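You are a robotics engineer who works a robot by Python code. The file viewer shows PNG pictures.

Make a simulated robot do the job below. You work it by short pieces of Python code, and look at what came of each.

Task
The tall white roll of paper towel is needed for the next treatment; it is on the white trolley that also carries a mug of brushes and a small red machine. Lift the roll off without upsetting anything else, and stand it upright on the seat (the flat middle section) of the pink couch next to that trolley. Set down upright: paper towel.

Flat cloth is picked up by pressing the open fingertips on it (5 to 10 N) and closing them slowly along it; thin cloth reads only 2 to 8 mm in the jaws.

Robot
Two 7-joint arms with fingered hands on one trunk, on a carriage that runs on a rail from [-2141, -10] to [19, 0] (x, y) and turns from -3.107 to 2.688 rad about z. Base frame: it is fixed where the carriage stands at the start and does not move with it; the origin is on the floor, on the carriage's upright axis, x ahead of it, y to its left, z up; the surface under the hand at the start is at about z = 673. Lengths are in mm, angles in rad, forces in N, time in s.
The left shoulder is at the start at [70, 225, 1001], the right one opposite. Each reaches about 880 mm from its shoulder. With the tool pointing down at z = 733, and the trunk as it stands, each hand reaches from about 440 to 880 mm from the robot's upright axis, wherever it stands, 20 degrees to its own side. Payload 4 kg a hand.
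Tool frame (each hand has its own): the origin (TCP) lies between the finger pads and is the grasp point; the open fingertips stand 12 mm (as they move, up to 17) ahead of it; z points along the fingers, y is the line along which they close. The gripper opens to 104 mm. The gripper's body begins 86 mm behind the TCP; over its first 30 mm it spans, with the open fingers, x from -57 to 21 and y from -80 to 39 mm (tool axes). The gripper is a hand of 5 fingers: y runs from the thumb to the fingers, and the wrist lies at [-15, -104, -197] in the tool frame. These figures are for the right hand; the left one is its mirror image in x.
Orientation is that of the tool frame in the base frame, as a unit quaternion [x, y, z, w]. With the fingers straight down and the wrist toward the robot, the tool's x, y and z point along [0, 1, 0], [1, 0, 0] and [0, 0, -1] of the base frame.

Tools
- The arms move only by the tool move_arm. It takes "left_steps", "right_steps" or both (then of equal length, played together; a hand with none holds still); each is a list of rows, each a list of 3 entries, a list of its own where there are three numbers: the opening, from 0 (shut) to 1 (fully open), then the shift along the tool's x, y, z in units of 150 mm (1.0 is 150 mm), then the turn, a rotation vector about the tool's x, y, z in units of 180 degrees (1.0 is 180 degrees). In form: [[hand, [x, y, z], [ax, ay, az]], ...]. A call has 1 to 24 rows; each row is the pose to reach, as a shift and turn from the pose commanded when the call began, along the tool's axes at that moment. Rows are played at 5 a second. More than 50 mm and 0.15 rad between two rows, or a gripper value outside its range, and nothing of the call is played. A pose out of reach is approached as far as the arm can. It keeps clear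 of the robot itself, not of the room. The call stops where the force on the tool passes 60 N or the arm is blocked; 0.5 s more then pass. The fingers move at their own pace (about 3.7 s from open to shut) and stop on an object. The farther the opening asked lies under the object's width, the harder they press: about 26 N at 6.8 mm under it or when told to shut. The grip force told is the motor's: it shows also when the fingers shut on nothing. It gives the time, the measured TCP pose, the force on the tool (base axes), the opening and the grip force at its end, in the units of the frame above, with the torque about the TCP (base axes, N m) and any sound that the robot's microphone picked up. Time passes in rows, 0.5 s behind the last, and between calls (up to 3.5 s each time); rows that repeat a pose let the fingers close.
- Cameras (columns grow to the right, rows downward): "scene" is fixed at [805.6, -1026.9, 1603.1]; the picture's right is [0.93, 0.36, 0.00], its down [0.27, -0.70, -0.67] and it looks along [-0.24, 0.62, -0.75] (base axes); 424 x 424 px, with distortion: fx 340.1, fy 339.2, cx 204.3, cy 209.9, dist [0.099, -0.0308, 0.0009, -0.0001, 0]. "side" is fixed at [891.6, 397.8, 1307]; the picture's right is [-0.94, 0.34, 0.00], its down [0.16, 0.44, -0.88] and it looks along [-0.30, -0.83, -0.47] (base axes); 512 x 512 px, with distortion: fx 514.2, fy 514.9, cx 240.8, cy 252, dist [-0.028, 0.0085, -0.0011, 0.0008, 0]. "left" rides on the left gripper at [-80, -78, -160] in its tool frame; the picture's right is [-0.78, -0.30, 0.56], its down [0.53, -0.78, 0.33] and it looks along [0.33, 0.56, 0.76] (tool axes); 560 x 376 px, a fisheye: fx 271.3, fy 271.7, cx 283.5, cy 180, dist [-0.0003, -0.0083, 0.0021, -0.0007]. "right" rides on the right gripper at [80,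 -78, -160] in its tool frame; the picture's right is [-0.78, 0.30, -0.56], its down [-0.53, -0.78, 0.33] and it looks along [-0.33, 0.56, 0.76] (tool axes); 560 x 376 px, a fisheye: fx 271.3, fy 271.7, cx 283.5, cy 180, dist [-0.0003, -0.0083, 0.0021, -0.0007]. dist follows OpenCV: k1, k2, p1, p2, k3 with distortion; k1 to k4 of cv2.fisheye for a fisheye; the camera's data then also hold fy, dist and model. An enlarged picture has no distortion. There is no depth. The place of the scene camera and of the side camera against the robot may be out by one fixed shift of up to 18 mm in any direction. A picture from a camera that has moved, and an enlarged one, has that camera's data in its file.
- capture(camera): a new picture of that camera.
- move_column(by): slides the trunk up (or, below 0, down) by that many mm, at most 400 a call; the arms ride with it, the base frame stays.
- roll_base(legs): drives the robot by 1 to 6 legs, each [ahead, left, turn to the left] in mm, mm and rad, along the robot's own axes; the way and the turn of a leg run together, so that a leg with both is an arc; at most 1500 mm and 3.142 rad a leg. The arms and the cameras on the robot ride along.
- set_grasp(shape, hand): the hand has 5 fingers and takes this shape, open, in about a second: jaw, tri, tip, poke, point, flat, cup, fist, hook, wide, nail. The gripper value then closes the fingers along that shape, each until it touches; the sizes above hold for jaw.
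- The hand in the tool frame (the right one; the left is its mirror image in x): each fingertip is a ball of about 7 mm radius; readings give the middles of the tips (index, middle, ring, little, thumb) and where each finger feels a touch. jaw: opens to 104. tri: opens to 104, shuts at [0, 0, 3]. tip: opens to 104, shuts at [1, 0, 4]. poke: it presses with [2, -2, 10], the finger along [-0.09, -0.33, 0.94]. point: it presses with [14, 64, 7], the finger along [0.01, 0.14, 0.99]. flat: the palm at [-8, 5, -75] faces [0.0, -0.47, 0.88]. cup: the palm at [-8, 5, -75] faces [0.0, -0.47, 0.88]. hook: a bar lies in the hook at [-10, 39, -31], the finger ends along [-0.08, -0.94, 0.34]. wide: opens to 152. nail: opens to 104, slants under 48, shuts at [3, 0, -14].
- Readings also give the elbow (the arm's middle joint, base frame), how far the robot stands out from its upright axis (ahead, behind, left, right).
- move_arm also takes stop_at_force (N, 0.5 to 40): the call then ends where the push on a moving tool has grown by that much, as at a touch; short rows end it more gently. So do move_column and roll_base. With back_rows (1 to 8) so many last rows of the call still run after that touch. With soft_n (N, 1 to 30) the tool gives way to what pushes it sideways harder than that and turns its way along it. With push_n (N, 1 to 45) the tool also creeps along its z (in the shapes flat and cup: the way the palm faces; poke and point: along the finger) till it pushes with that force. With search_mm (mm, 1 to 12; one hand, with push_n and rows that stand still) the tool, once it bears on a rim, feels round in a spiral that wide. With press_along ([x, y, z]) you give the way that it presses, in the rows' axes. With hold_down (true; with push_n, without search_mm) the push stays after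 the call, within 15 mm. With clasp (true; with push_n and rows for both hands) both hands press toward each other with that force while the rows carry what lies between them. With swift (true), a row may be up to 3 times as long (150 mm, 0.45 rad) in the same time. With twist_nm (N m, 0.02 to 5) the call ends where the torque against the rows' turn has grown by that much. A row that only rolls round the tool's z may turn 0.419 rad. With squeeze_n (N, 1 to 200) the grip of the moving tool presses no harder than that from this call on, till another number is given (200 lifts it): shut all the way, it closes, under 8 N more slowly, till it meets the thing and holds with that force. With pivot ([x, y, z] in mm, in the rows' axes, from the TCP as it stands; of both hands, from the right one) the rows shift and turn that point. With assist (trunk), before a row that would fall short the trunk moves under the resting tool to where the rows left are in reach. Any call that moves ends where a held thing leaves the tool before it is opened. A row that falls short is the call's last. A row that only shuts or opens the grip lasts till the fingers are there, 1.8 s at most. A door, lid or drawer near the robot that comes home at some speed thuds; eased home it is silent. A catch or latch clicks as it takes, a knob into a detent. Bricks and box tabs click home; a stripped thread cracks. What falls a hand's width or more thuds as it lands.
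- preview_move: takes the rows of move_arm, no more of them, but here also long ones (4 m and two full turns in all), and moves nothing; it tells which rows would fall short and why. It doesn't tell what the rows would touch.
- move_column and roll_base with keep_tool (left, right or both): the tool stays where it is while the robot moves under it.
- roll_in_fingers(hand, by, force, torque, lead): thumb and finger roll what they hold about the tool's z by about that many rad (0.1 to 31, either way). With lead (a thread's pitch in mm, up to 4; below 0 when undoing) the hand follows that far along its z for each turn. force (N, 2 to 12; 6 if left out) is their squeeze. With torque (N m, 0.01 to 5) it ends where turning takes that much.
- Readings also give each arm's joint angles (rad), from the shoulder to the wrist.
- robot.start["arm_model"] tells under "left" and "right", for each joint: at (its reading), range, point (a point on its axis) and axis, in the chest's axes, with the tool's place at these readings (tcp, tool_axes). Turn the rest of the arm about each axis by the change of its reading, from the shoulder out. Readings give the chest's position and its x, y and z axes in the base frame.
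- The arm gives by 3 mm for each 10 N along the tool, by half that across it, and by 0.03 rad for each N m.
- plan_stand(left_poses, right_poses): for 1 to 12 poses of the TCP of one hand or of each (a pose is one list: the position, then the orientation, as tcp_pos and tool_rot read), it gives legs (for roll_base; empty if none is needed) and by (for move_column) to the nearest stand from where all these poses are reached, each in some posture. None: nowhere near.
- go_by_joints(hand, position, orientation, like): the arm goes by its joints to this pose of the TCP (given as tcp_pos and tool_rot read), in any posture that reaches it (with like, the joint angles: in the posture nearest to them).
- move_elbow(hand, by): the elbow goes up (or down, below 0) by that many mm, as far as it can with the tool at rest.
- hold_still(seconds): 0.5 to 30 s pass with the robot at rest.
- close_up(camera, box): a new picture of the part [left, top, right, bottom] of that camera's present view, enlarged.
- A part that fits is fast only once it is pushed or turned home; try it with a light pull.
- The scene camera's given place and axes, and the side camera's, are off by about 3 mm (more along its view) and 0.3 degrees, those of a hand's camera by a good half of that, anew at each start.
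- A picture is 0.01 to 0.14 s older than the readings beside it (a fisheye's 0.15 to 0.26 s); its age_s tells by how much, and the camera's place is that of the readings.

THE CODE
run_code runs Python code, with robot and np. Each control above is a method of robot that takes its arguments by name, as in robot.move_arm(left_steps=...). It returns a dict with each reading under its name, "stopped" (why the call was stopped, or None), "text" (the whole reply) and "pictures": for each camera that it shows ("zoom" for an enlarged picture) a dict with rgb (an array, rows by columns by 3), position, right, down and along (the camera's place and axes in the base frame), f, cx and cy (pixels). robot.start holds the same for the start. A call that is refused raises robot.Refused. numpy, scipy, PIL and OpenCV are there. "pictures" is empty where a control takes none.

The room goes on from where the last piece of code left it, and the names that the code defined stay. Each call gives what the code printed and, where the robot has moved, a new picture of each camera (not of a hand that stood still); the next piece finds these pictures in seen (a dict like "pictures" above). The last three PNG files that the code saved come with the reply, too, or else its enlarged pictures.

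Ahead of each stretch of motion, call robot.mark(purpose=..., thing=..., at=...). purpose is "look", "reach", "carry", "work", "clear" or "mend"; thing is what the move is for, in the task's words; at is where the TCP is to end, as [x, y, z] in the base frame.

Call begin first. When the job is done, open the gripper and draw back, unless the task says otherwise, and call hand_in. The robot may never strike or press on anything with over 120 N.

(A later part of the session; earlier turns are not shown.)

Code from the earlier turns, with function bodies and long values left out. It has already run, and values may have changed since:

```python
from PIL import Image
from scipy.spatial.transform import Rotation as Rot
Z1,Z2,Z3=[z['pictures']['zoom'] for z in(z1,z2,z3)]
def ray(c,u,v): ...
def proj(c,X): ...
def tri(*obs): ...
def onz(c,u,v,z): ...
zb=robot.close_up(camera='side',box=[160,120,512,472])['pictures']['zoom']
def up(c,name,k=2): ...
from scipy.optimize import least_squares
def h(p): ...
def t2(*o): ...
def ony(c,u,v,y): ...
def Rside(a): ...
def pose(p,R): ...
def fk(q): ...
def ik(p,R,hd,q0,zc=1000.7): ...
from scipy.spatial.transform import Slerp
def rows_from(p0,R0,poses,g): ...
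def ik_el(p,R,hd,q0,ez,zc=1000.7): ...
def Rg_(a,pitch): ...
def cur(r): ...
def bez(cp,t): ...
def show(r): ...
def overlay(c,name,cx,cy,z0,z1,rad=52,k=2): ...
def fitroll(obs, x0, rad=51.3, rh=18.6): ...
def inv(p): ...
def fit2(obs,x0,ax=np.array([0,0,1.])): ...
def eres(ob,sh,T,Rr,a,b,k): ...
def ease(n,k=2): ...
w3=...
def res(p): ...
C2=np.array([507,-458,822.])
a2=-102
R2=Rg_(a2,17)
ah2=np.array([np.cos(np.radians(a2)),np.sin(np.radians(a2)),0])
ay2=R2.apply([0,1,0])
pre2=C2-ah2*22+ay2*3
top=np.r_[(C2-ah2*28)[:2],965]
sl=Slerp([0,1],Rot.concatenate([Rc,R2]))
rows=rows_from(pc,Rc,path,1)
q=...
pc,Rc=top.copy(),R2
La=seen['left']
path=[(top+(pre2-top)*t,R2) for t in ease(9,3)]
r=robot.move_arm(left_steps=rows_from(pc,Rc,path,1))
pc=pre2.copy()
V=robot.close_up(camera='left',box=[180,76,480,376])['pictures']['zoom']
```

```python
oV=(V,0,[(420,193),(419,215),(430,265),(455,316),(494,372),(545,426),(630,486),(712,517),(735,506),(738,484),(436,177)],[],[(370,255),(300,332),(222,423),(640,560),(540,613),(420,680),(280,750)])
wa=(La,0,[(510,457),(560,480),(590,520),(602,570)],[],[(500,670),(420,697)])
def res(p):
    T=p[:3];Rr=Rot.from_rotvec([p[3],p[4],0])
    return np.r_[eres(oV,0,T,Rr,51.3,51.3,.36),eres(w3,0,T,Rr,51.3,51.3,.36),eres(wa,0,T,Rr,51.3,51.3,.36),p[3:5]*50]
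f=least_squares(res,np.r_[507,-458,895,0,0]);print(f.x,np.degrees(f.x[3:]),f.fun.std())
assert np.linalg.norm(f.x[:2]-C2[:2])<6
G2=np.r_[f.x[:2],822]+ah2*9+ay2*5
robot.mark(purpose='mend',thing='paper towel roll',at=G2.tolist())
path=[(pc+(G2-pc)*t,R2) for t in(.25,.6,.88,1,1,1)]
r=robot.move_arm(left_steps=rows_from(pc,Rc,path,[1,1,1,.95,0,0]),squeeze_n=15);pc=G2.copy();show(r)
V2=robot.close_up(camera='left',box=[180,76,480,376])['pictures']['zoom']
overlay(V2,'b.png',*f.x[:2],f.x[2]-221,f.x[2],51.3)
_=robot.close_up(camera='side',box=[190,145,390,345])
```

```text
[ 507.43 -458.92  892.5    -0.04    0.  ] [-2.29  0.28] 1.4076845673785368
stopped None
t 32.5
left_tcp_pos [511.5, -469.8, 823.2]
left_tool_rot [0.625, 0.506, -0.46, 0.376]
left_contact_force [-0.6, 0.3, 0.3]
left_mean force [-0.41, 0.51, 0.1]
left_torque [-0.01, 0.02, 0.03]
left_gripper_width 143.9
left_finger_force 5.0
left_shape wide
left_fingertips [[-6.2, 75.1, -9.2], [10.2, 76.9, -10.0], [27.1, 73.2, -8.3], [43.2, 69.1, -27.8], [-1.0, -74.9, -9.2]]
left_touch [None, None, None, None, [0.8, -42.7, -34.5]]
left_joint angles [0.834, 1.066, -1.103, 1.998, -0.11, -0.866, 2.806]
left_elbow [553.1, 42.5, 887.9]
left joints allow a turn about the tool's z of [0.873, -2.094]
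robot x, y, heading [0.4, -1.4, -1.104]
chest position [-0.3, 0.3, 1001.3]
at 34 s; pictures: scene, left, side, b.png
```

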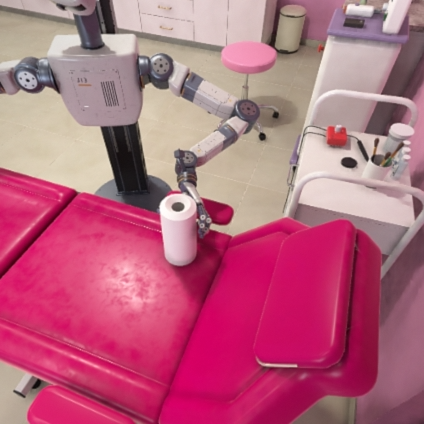

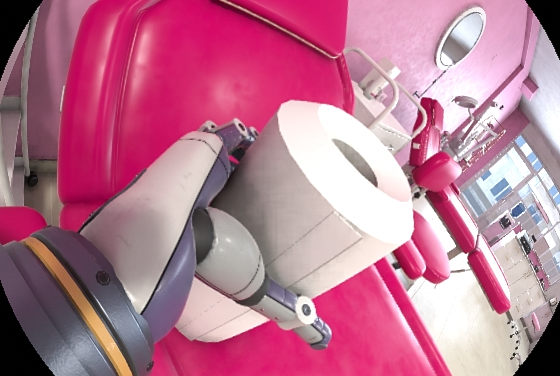

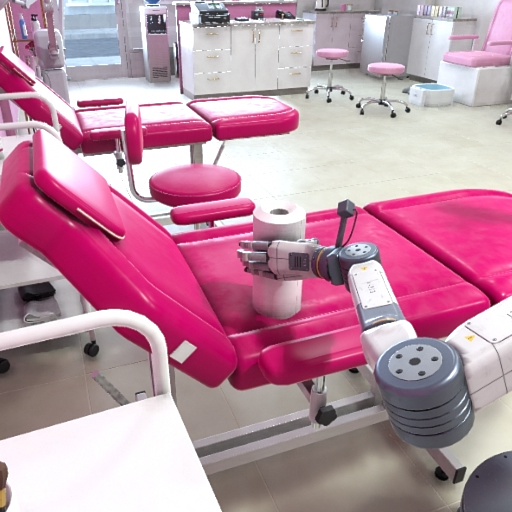

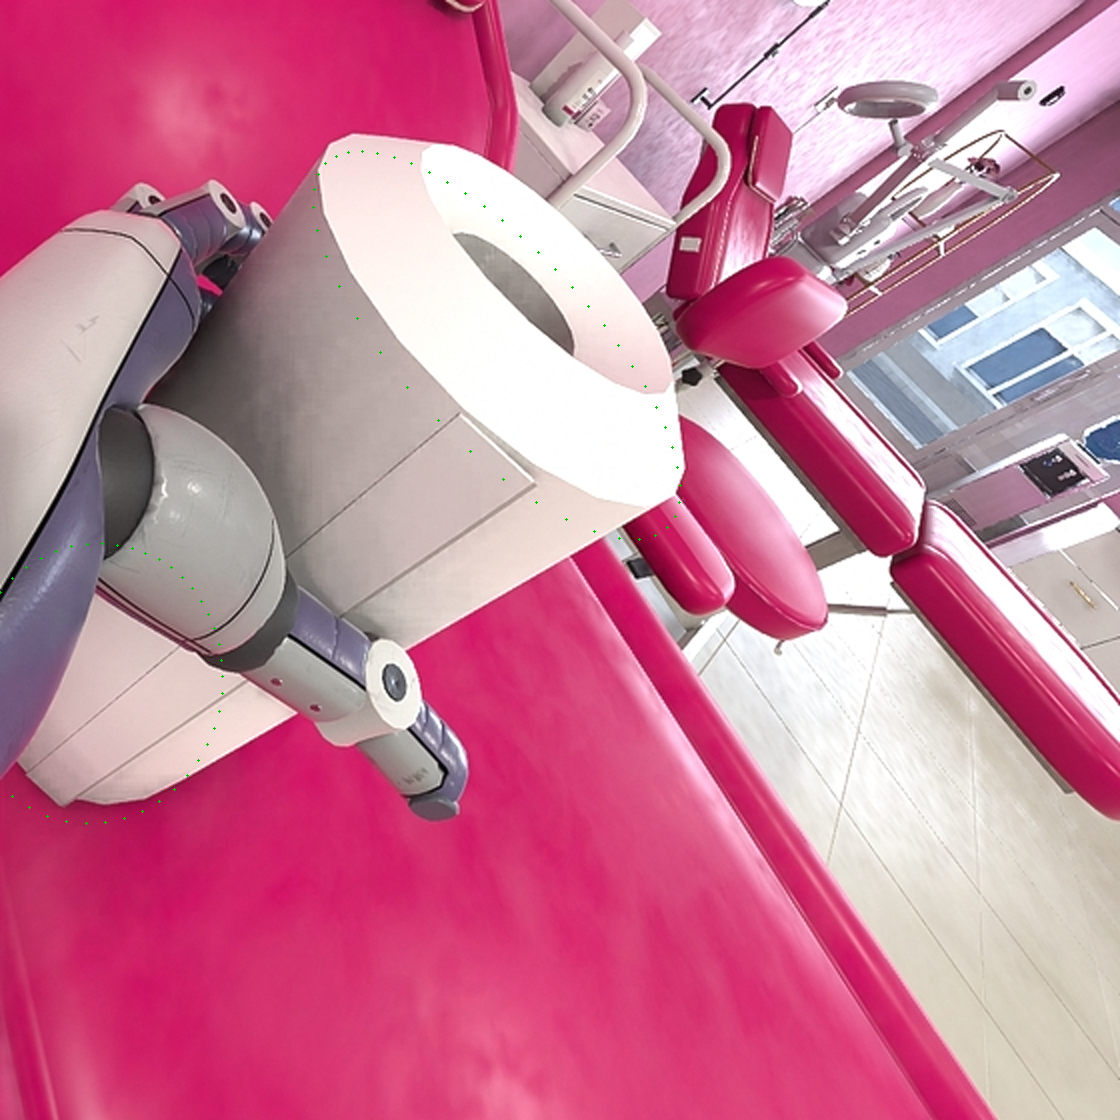

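```python
G3=G2-ah2*6-ay2*6
robot.mark(purpose='mend',thing='paper towel roll',at=G3.tolist())
path=[(pc+(G3-pc)*t,R2) for t in(.5,1,1,1,1,1)]
r=robot.move_arm(left_steps=rows_from(pc,Rc,path,0),squeeze_n=10);pc=G3.copy();show(r)
V3=robot.close_up(camera='left',box=[180,76,480,376])['pictures']['zoom']
_=robot.close_up(camera='scene',box=[120,155,240,275])
_=robot.close_up(camera='side',box=[190,145,390,345])
```

```text
stopped None
t 35.8
left_tcp_pos [506.9, -463.2, 824.0]
left_tool_rot [0.625, 0.506, -0.46, 0.376]
left_contact_force [0.5, 0.3, 0.6]
left_mean force [0.14, -0.08, -0.01]
left_torque [-0.01, -0.04, -0.01]
left_gripper_width 112.2
left_finger_force 0.0
left_shape wide
left_fingertips [[-5.8, 61.0, 0.8], [11.5, 61.5, 3.5], [26.0, 56.2, -0.3], [43.2, 51.5, -17.8], [0.2, -65.6, -1.3]]
left_touch [[-7.5, 45.5, -24.6], None, None, None, None]
left_joint angles [0.761, 1.065, -1.023, 2.028, -0.108, -0.876, 2.77]
left_elbow [548.9, 51.4, 874.6]
left joints allow a turn about the tool's z of [0.873, -2.094]
robot x, y, heading [0.4, -1.4, -1.104]
chest position [-0.1, 0.2, 1001.0]
at 36 s; pictures: scene, left, side, 057_zoom.png, 058_zoom.png, 059_zoom.png
```

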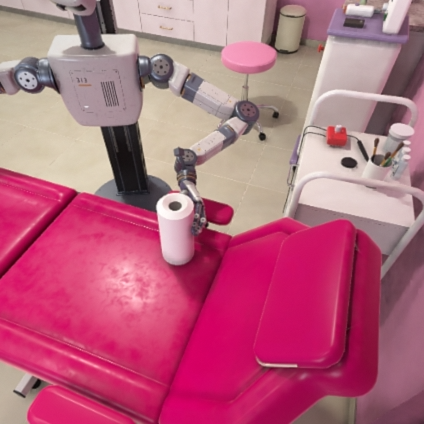

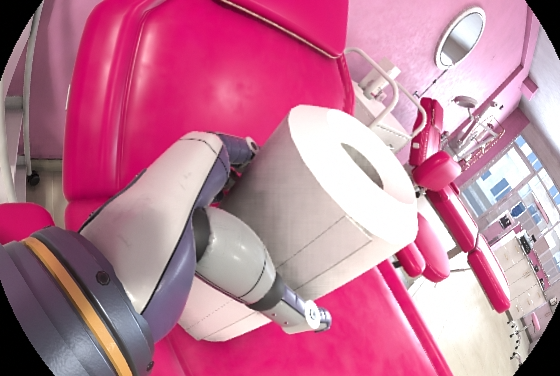

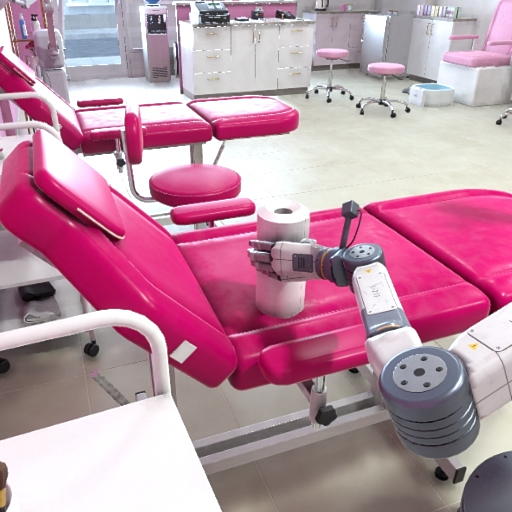

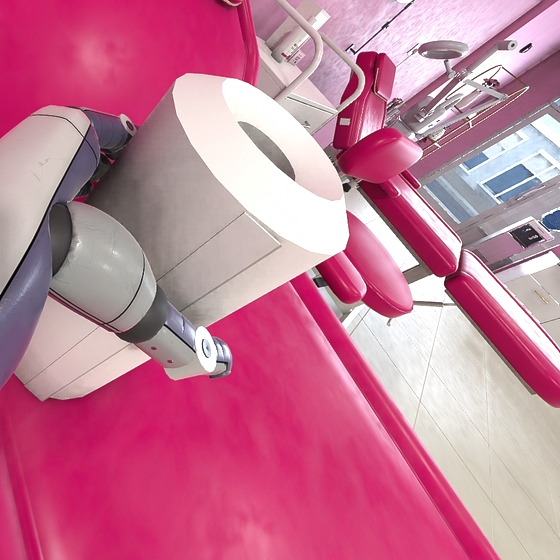

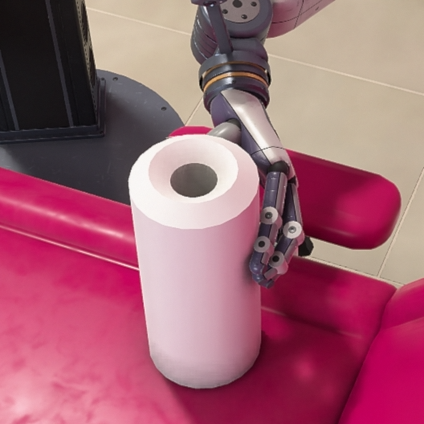

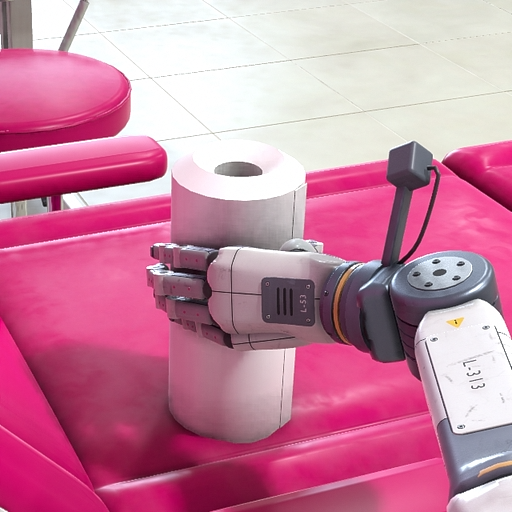

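```python
r=robot.move_arm(left_steps=[[0,[0,0,0],[0,0,0]]]*5);show(r)
V4=robot.close_up(camera='left',box=[180,76,480,376])['pictures']['zoom']
S4=robot.close_up(camera='scene',box=[120,155,240,275])['pictures']['zoom']
D4=robot.close_up(camera='side',box=[190,145,390,345])['pictures']['zoom']
```

```text
stopped None
t 37.3
left_tcp_pos [507.1, -463.2, 824.2]
left_tool_rot [0.625, 0.505, -0.46, 0.377]
left_contact_force [1.5, -0.3, 0.4]
left_mean force [0.13, -0.01, 0.12]
left_torque [0.01, -0.02, 0.04]
left_gripper_width 93.9
left_finger_force 10.3
left_shape wide
left_fingertips [[-6.1, 56.6, 3.4], [11.4, 51.6, 4.3], [26.9, 56.1, 1.2], [43.3, 57.5, -20.1], [-0.8, -54.8, 2.7]]
left_touch [[-8.0, 41.7, -22.5], [11.3, 45.7, 5.6], None, None, [-1.4, -42.8, -21.3]]
left_joint angles [0.761, 1.065, -1.023, 2.026, -0.11, -0.878, 2.77]
left_elbow [548.9, 51.4, 874.6]
left joints allow a turn about the tool's z of [0.873, -2.094]
robot x, y, heading [0.4, -1.4, -1.104]
chest position [-0.2, 0.2, 1001.0]
at 37 s; pictures: scene, left, side, 062_zoom.png, 063_zoom.png, 064_zoom.png
```

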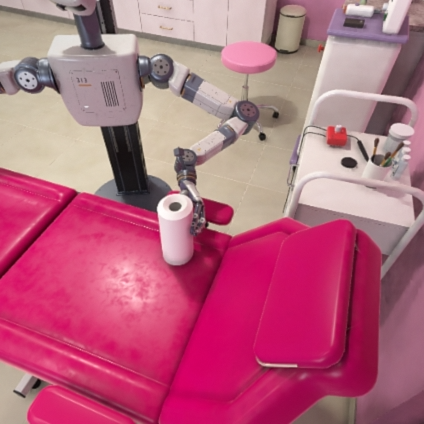

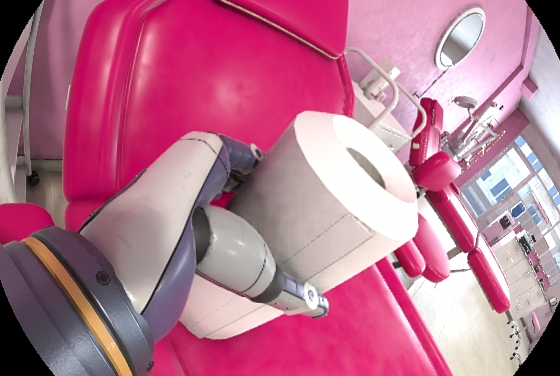

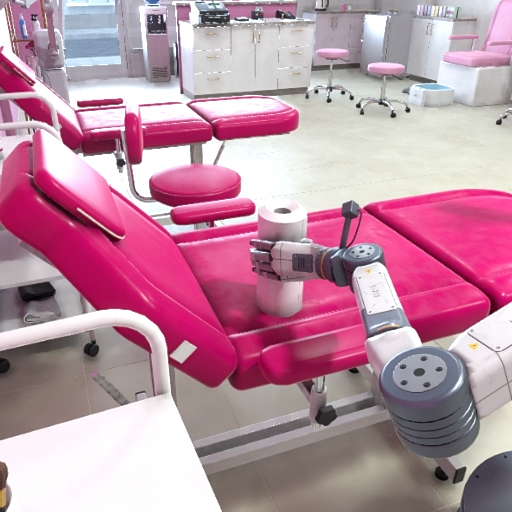

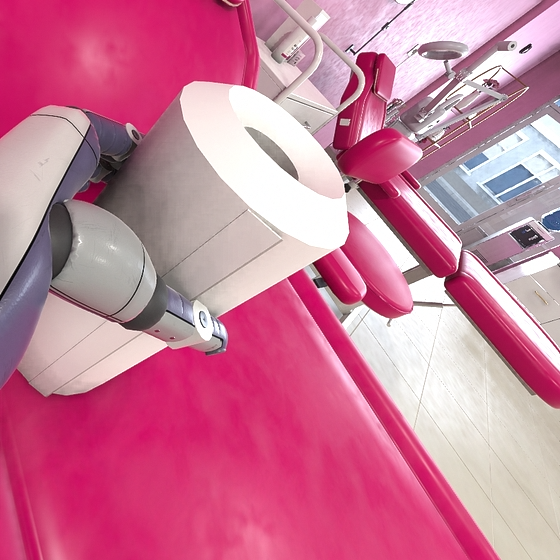

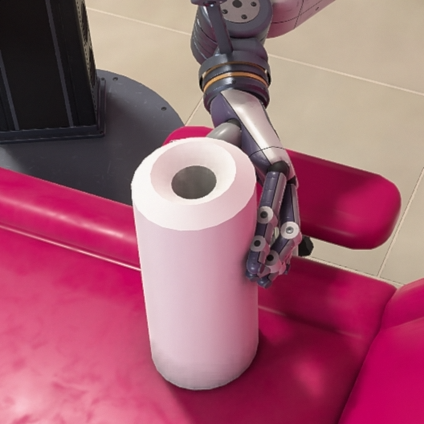

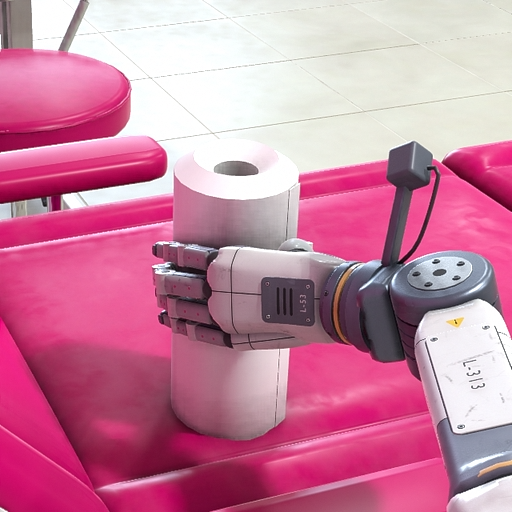

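```python
Pl=np.array([395,-570,822.]);R3=Rg_(-112,17)
robot.mark(purpose='carry',thing='paper towel roll',at=Pl.tolist())
sl=Slerp([0,1],Rot.concatenate([Rc,R3]))
path=[(pc+[0,0,4],Rc),(pc+[0,0,11],Rc)]
ts=ease(9);zs=[15,17,17,17,17,17,16,14,11]
path+=[(pc+(Pl-pc)*t+[0,0,z],sl(t)) for t,z in zip(ts,zs)]
r=robot.move_arm(left_steps=rows_from(pc,Rc,path,0));pc,Rc=path[-1];show(r)
if r['stopped'] is None:
    path=[(Pl+[0,0,z],R3) for z in(8,5,3,1,-1,-3,-5,-7,-9)]
    r=robot.move_arm(left_steps=rows_from(pc,Rc,path,0),stop_at_force=2.5);show(r)
print([l for l in r['text'].split('\n') if 'heard' in l])
V5=robot.close_up(camera='left',box=[180,76,480,376])['pictures']['zoom']
S5=robot.close_up(camera='scene',box=[70,155,210,295])['pictures']['zoom']
D5=robot.close_up(camera='side',box=[210,125,410,325])['pictures']['zoom']
```

```text
stopped None
t 40.0
left_tcp_pos [396.3, -570.0, 835.2]
left_tool_rot [0.668, 0.449, -0.493, 0.331]
left_contact_force [0.2, 0.9, -2.4]
left_torque [0.02, 0.0, -0.04]
left_gripper_width 93.8
left_finger_force 10.2
left_shape wide
left_fingertips [[-5.6, 54.4, 3.8], [10.9, 49.9, 5.6], [26.9, 56.1, 1.2], [43.0, 58.4, -21.5], [-0.6, -54.0, 2.9]]
left_touch [[-8.3, 40.3, -21.7], [9.4, 43.4, 5.7], None, None, [-1.6, -42.0, -20.6]]
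left_joint angles [0.902, 0.691, -1.07, 1.84, -0.021, -0.887, 2.538]
left_elbow [509.8, -65.3, 838.3]
left joints allow a turn about the tool's z of [0.873, -2.269]
robot x, y, heading [0.4, -1.4, -1.104]
chest position [-0.1, 0.0, 999.9]
stopped stopped in row 4 (left hand): the force on the tool changed by as much as was asked; the commanded pose now lies on the row's line, as far along as the tool got
t 41.2
left_tcp_pos [396.0, -570.4, 830.0]
left_tool_rot [0.668, 0.449, -0.493, 0.331]
left_contact_force [-0.1, 0.2, -1.8]
left_torque [-0.02, -0.02, 0.01]
left_gripper_width 93.8
left_finger_force 10.3
left_shape wide
left_fingertips [[-5.6, 54.4, 3.8], [10.9, 49.9, 5.6], [26.9, 56.1, 1.2], [43.0, 58.4, -21.5], [0.0, -55.3, 3.1]]
left_touch [[-7.8, 39.9, -22.0], [9.3, 43.7, 5.8], None, None, [-1.5, -42.5, -19.7]]
left_joint angles [0.89, 0.688, -1.065, 1.834, -0.031, -0.876, 2.539]
left_elbow [513.9, -70.0, 836.9]
left joints allow a turn about the tool's z of [0.873, -2.269]
robot x, y, heading [0.4, -1.4, -1.104]
chest position [-0.2, 0.1, 999.8]
[]
at 41 s; pictures: scene, left, side, 068_zoom.png, 069_zoom.png, 070_zoom.png
```

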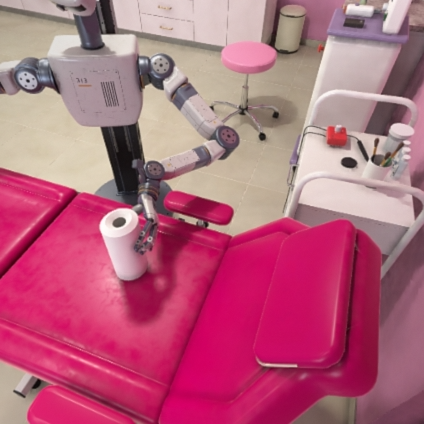

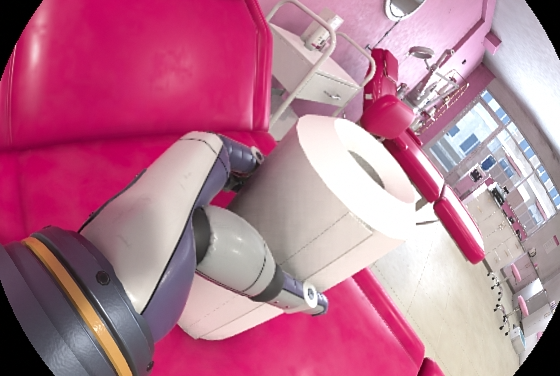

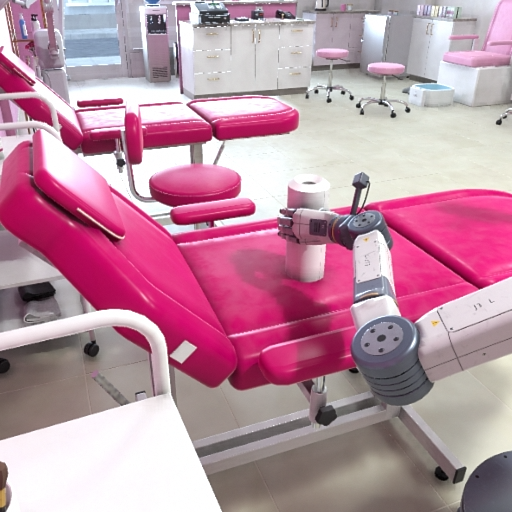

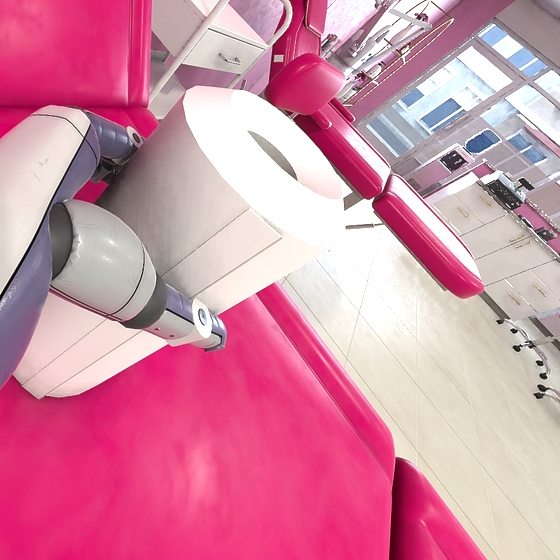

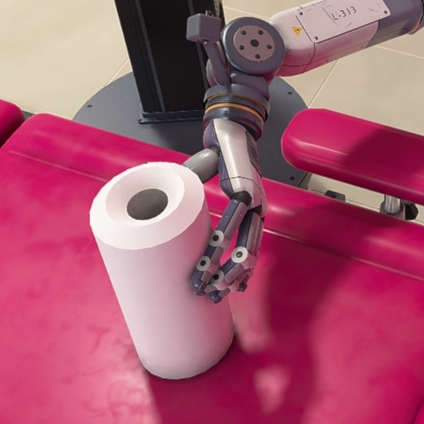

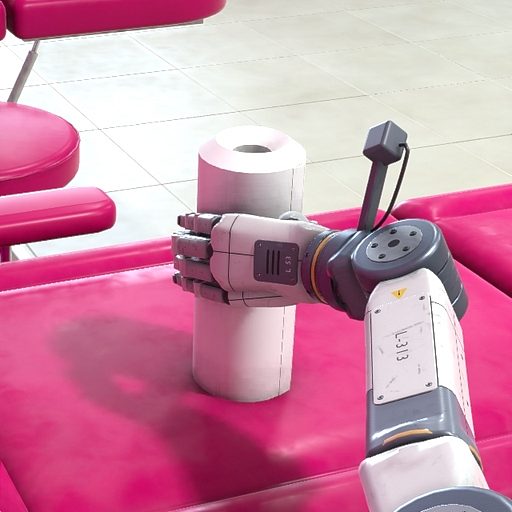

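```python
pc,Rc=cur(r)
pl=pc+[0,0,-2.5]
robot.mark(purpose='clear',thing='paper towel roll',at=pl.tolist())
r=robot.move_arm(left_steps=rows_from(pc,Rc,[(pl,Rc)]*3,[0,1,1]));show(r)
print([l for l in r['text'].split('\n') if 'heard' in l])
```

```text
stopped None
t 43.3
left_tcp_pos [395.2, -570.4, 827.4]
left_tool_rot [0.668, 0.449, -0.493, 0.331]
left_contact_force [0.1, 0.6, 0.5]
left_mean force [0.33, 0.2, 0.3]
left_torque [-0.01, 0.01, -0.02]
left_gripper_width 151.3
left_finger_force 0.1
left_shape wide
left_fingertips [[-5.6, 84.0, -15.4], [10.2, 82.7, -12.7], [27.2, 83.7, -17.3], [46.2, 77.8, -38.7], [0.5, -81.8, -15.2]]
left_joint angles [0.883, 0.688, -1.065, 1.834, -0.038, -0.874, 2.543]
left_elbow [509.2, -66.5, 834.5]
left joints allow a turn about the tool's z of [0.873, -2.269]
robot x, y, heading [0.4, -1.4, -1.104]
chest position [-0.2, 0.2, 999.9]
[]
at 43 s; pictures: scene, left, side
```

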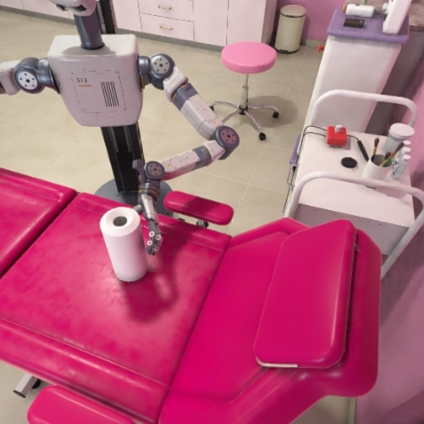

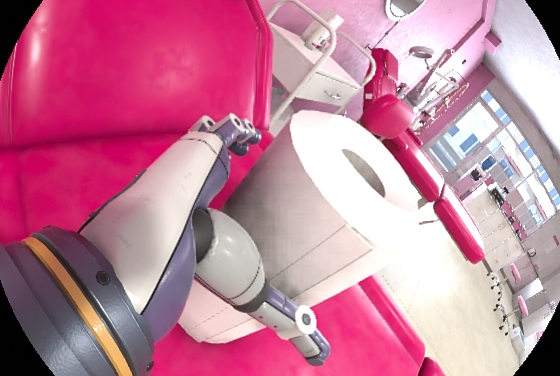

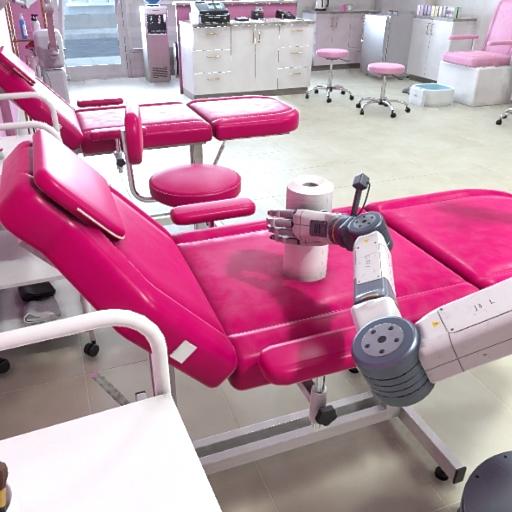

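```python
pc,Rc=cur(r)
ah3=np.array([np.cos(np.radians(-112)),np.sin(np.radians(-112)),0])
out=pc-ah3*180+[0,0,130]
robot.mark(purpose='clear',thing='paper towel roll',at=out.tolist())
path=[(bez([pc,pc-ah3*110+[0,0,25],out],t),Rc) for t in ease(9)]
rows=rows_from(pc,Rc,path,1)
pv=robot.preview_move(left_steps=rows)['text'];print(pv)
if pv.startswith('every row'):
    r=robot.move_arm(left_steps=rows);show(r);print([l for l in r['text'].split('\n') if 'heard' in l])
E1=robot.close_up(camera='scene',box=[270,80,424,234])['pictures']['zoom']
Image.fromarray(np.hstack([Z1['rgb'],E1['rgb']])).save('a.png')
E2=robot.close_up(camera='side',box=[160,120,512,472])['pictures']['zoom'];Image.fromarray(np.hstack([zb['rgb'],E2['rgb']])).save('b.png')
E3=robot.capture(camera='left')['pictures']['left'];overlay(E3,'c.png',391,-576,678,899,51.3)
```

```text
every row is in reach
left fingertips at the last pose, as now bent (base frame): [[544.0, -422.0, 967.0], [545.0, -420.0, 951.0], [549.0, -412.0, 936.0], [554.0, -385.0, 925.0], [391.0, -358.0, 961.0]]
stopped None
t 45.8
left_tcp_pos [462.8, -403.1, 957.1]
left_tool_rot [0.667, 0.45, -0.493, 0.33]
left_contact_force [-0.8, -0.2, 0.2]
left_torque [-0.03, -0.01, -0.05]
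left_gripper_width 151.3
left_finger_force 0.1
left_shape wide
left_fingertips [[-5.6, 84.0, -15.4], [10.2, 82.7, -12.7], [27.2, 83.7, -17.3], [45.3, 76.5, -37.1], [0.5, -81.8, -15.2]]
left_joint angles [0.962, 1.33, -0.899, 2.309, 0.428, -0.834, 2.517]
left_elbow [562.0, 108.7, 953.1]
left joints allow a turn about the tool's z of [1.047, -1.396]
robot x, y, heading [0.4, -1.4, -1.104]
chest position [-0.2, 0.1, 999.5]
[]
at 46 s; pictures: scene, left, side, a.png, b.png, c.png
```

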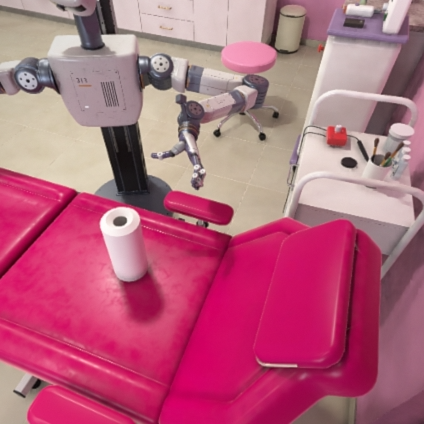

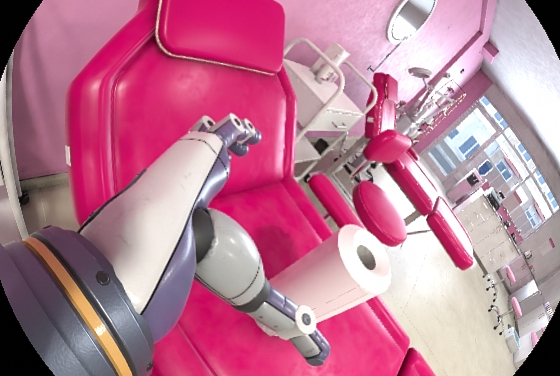

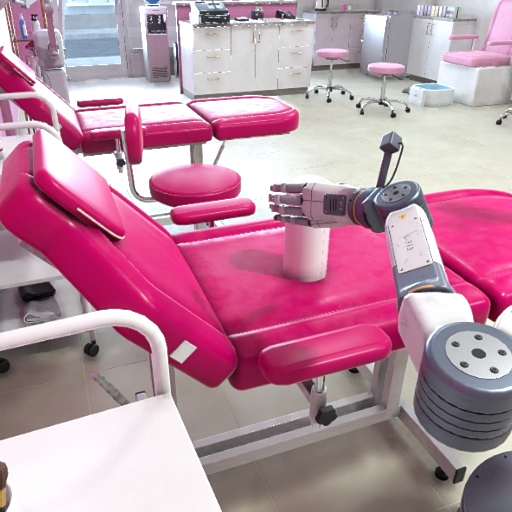

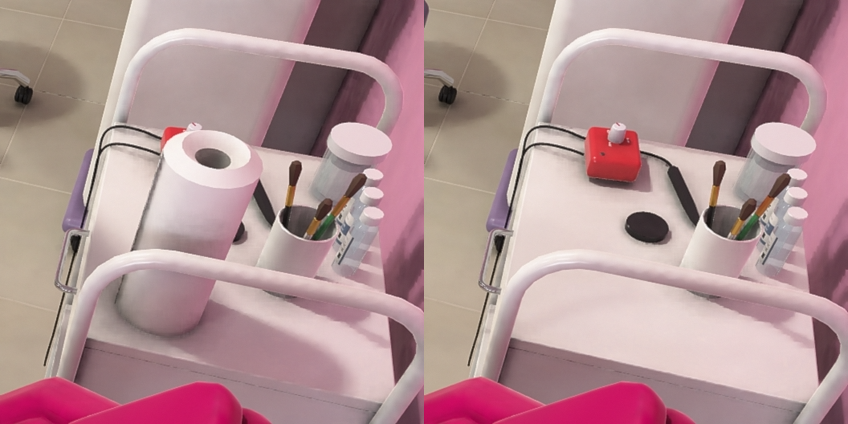

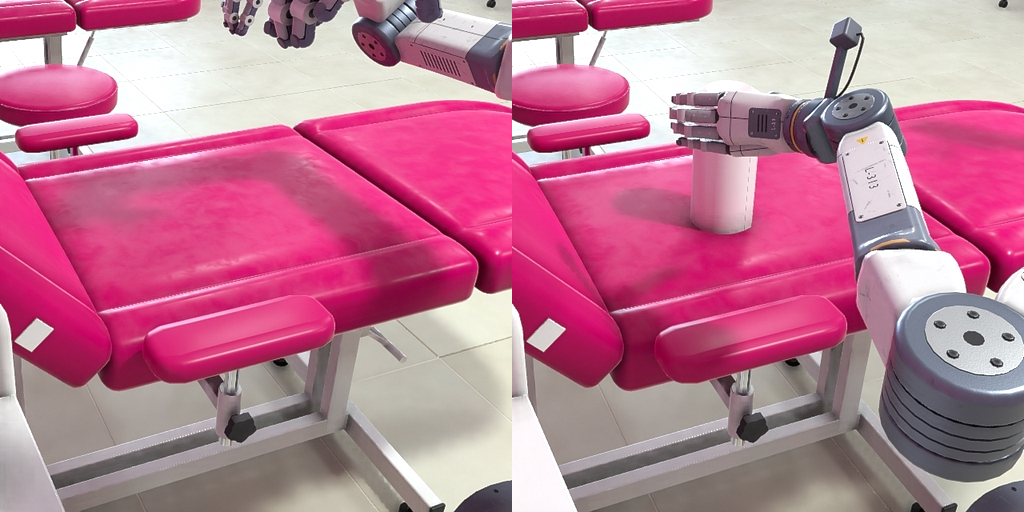

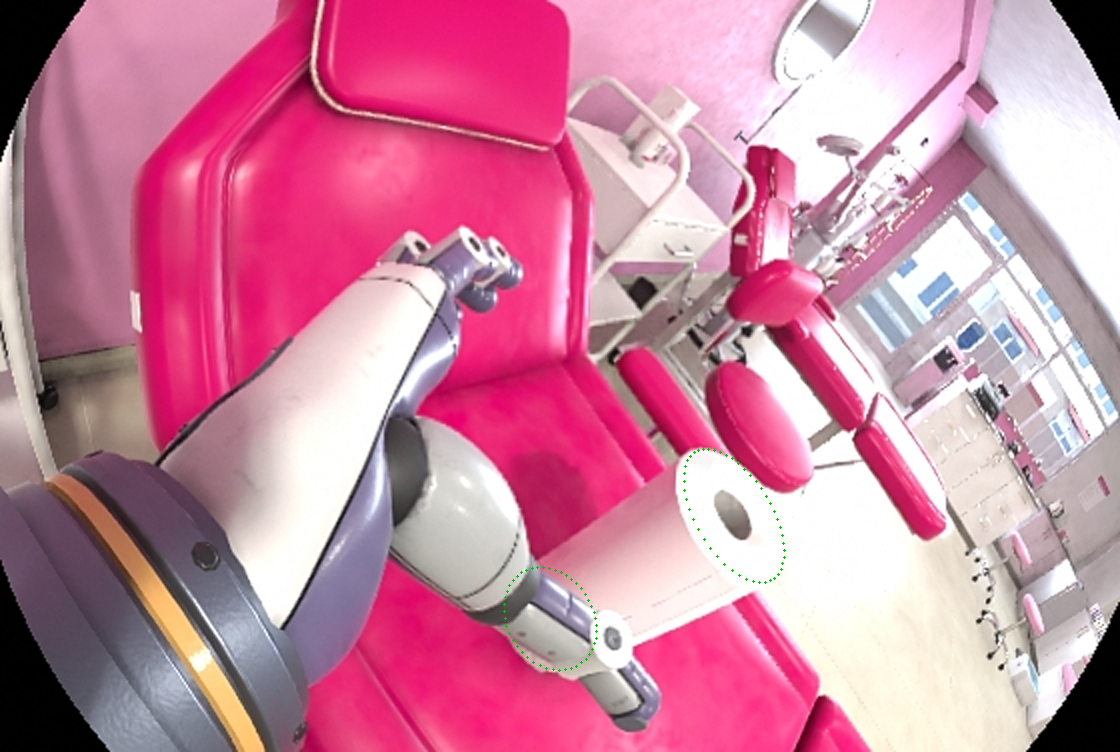

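Request:
hand_in()

```text
Handed in.
```

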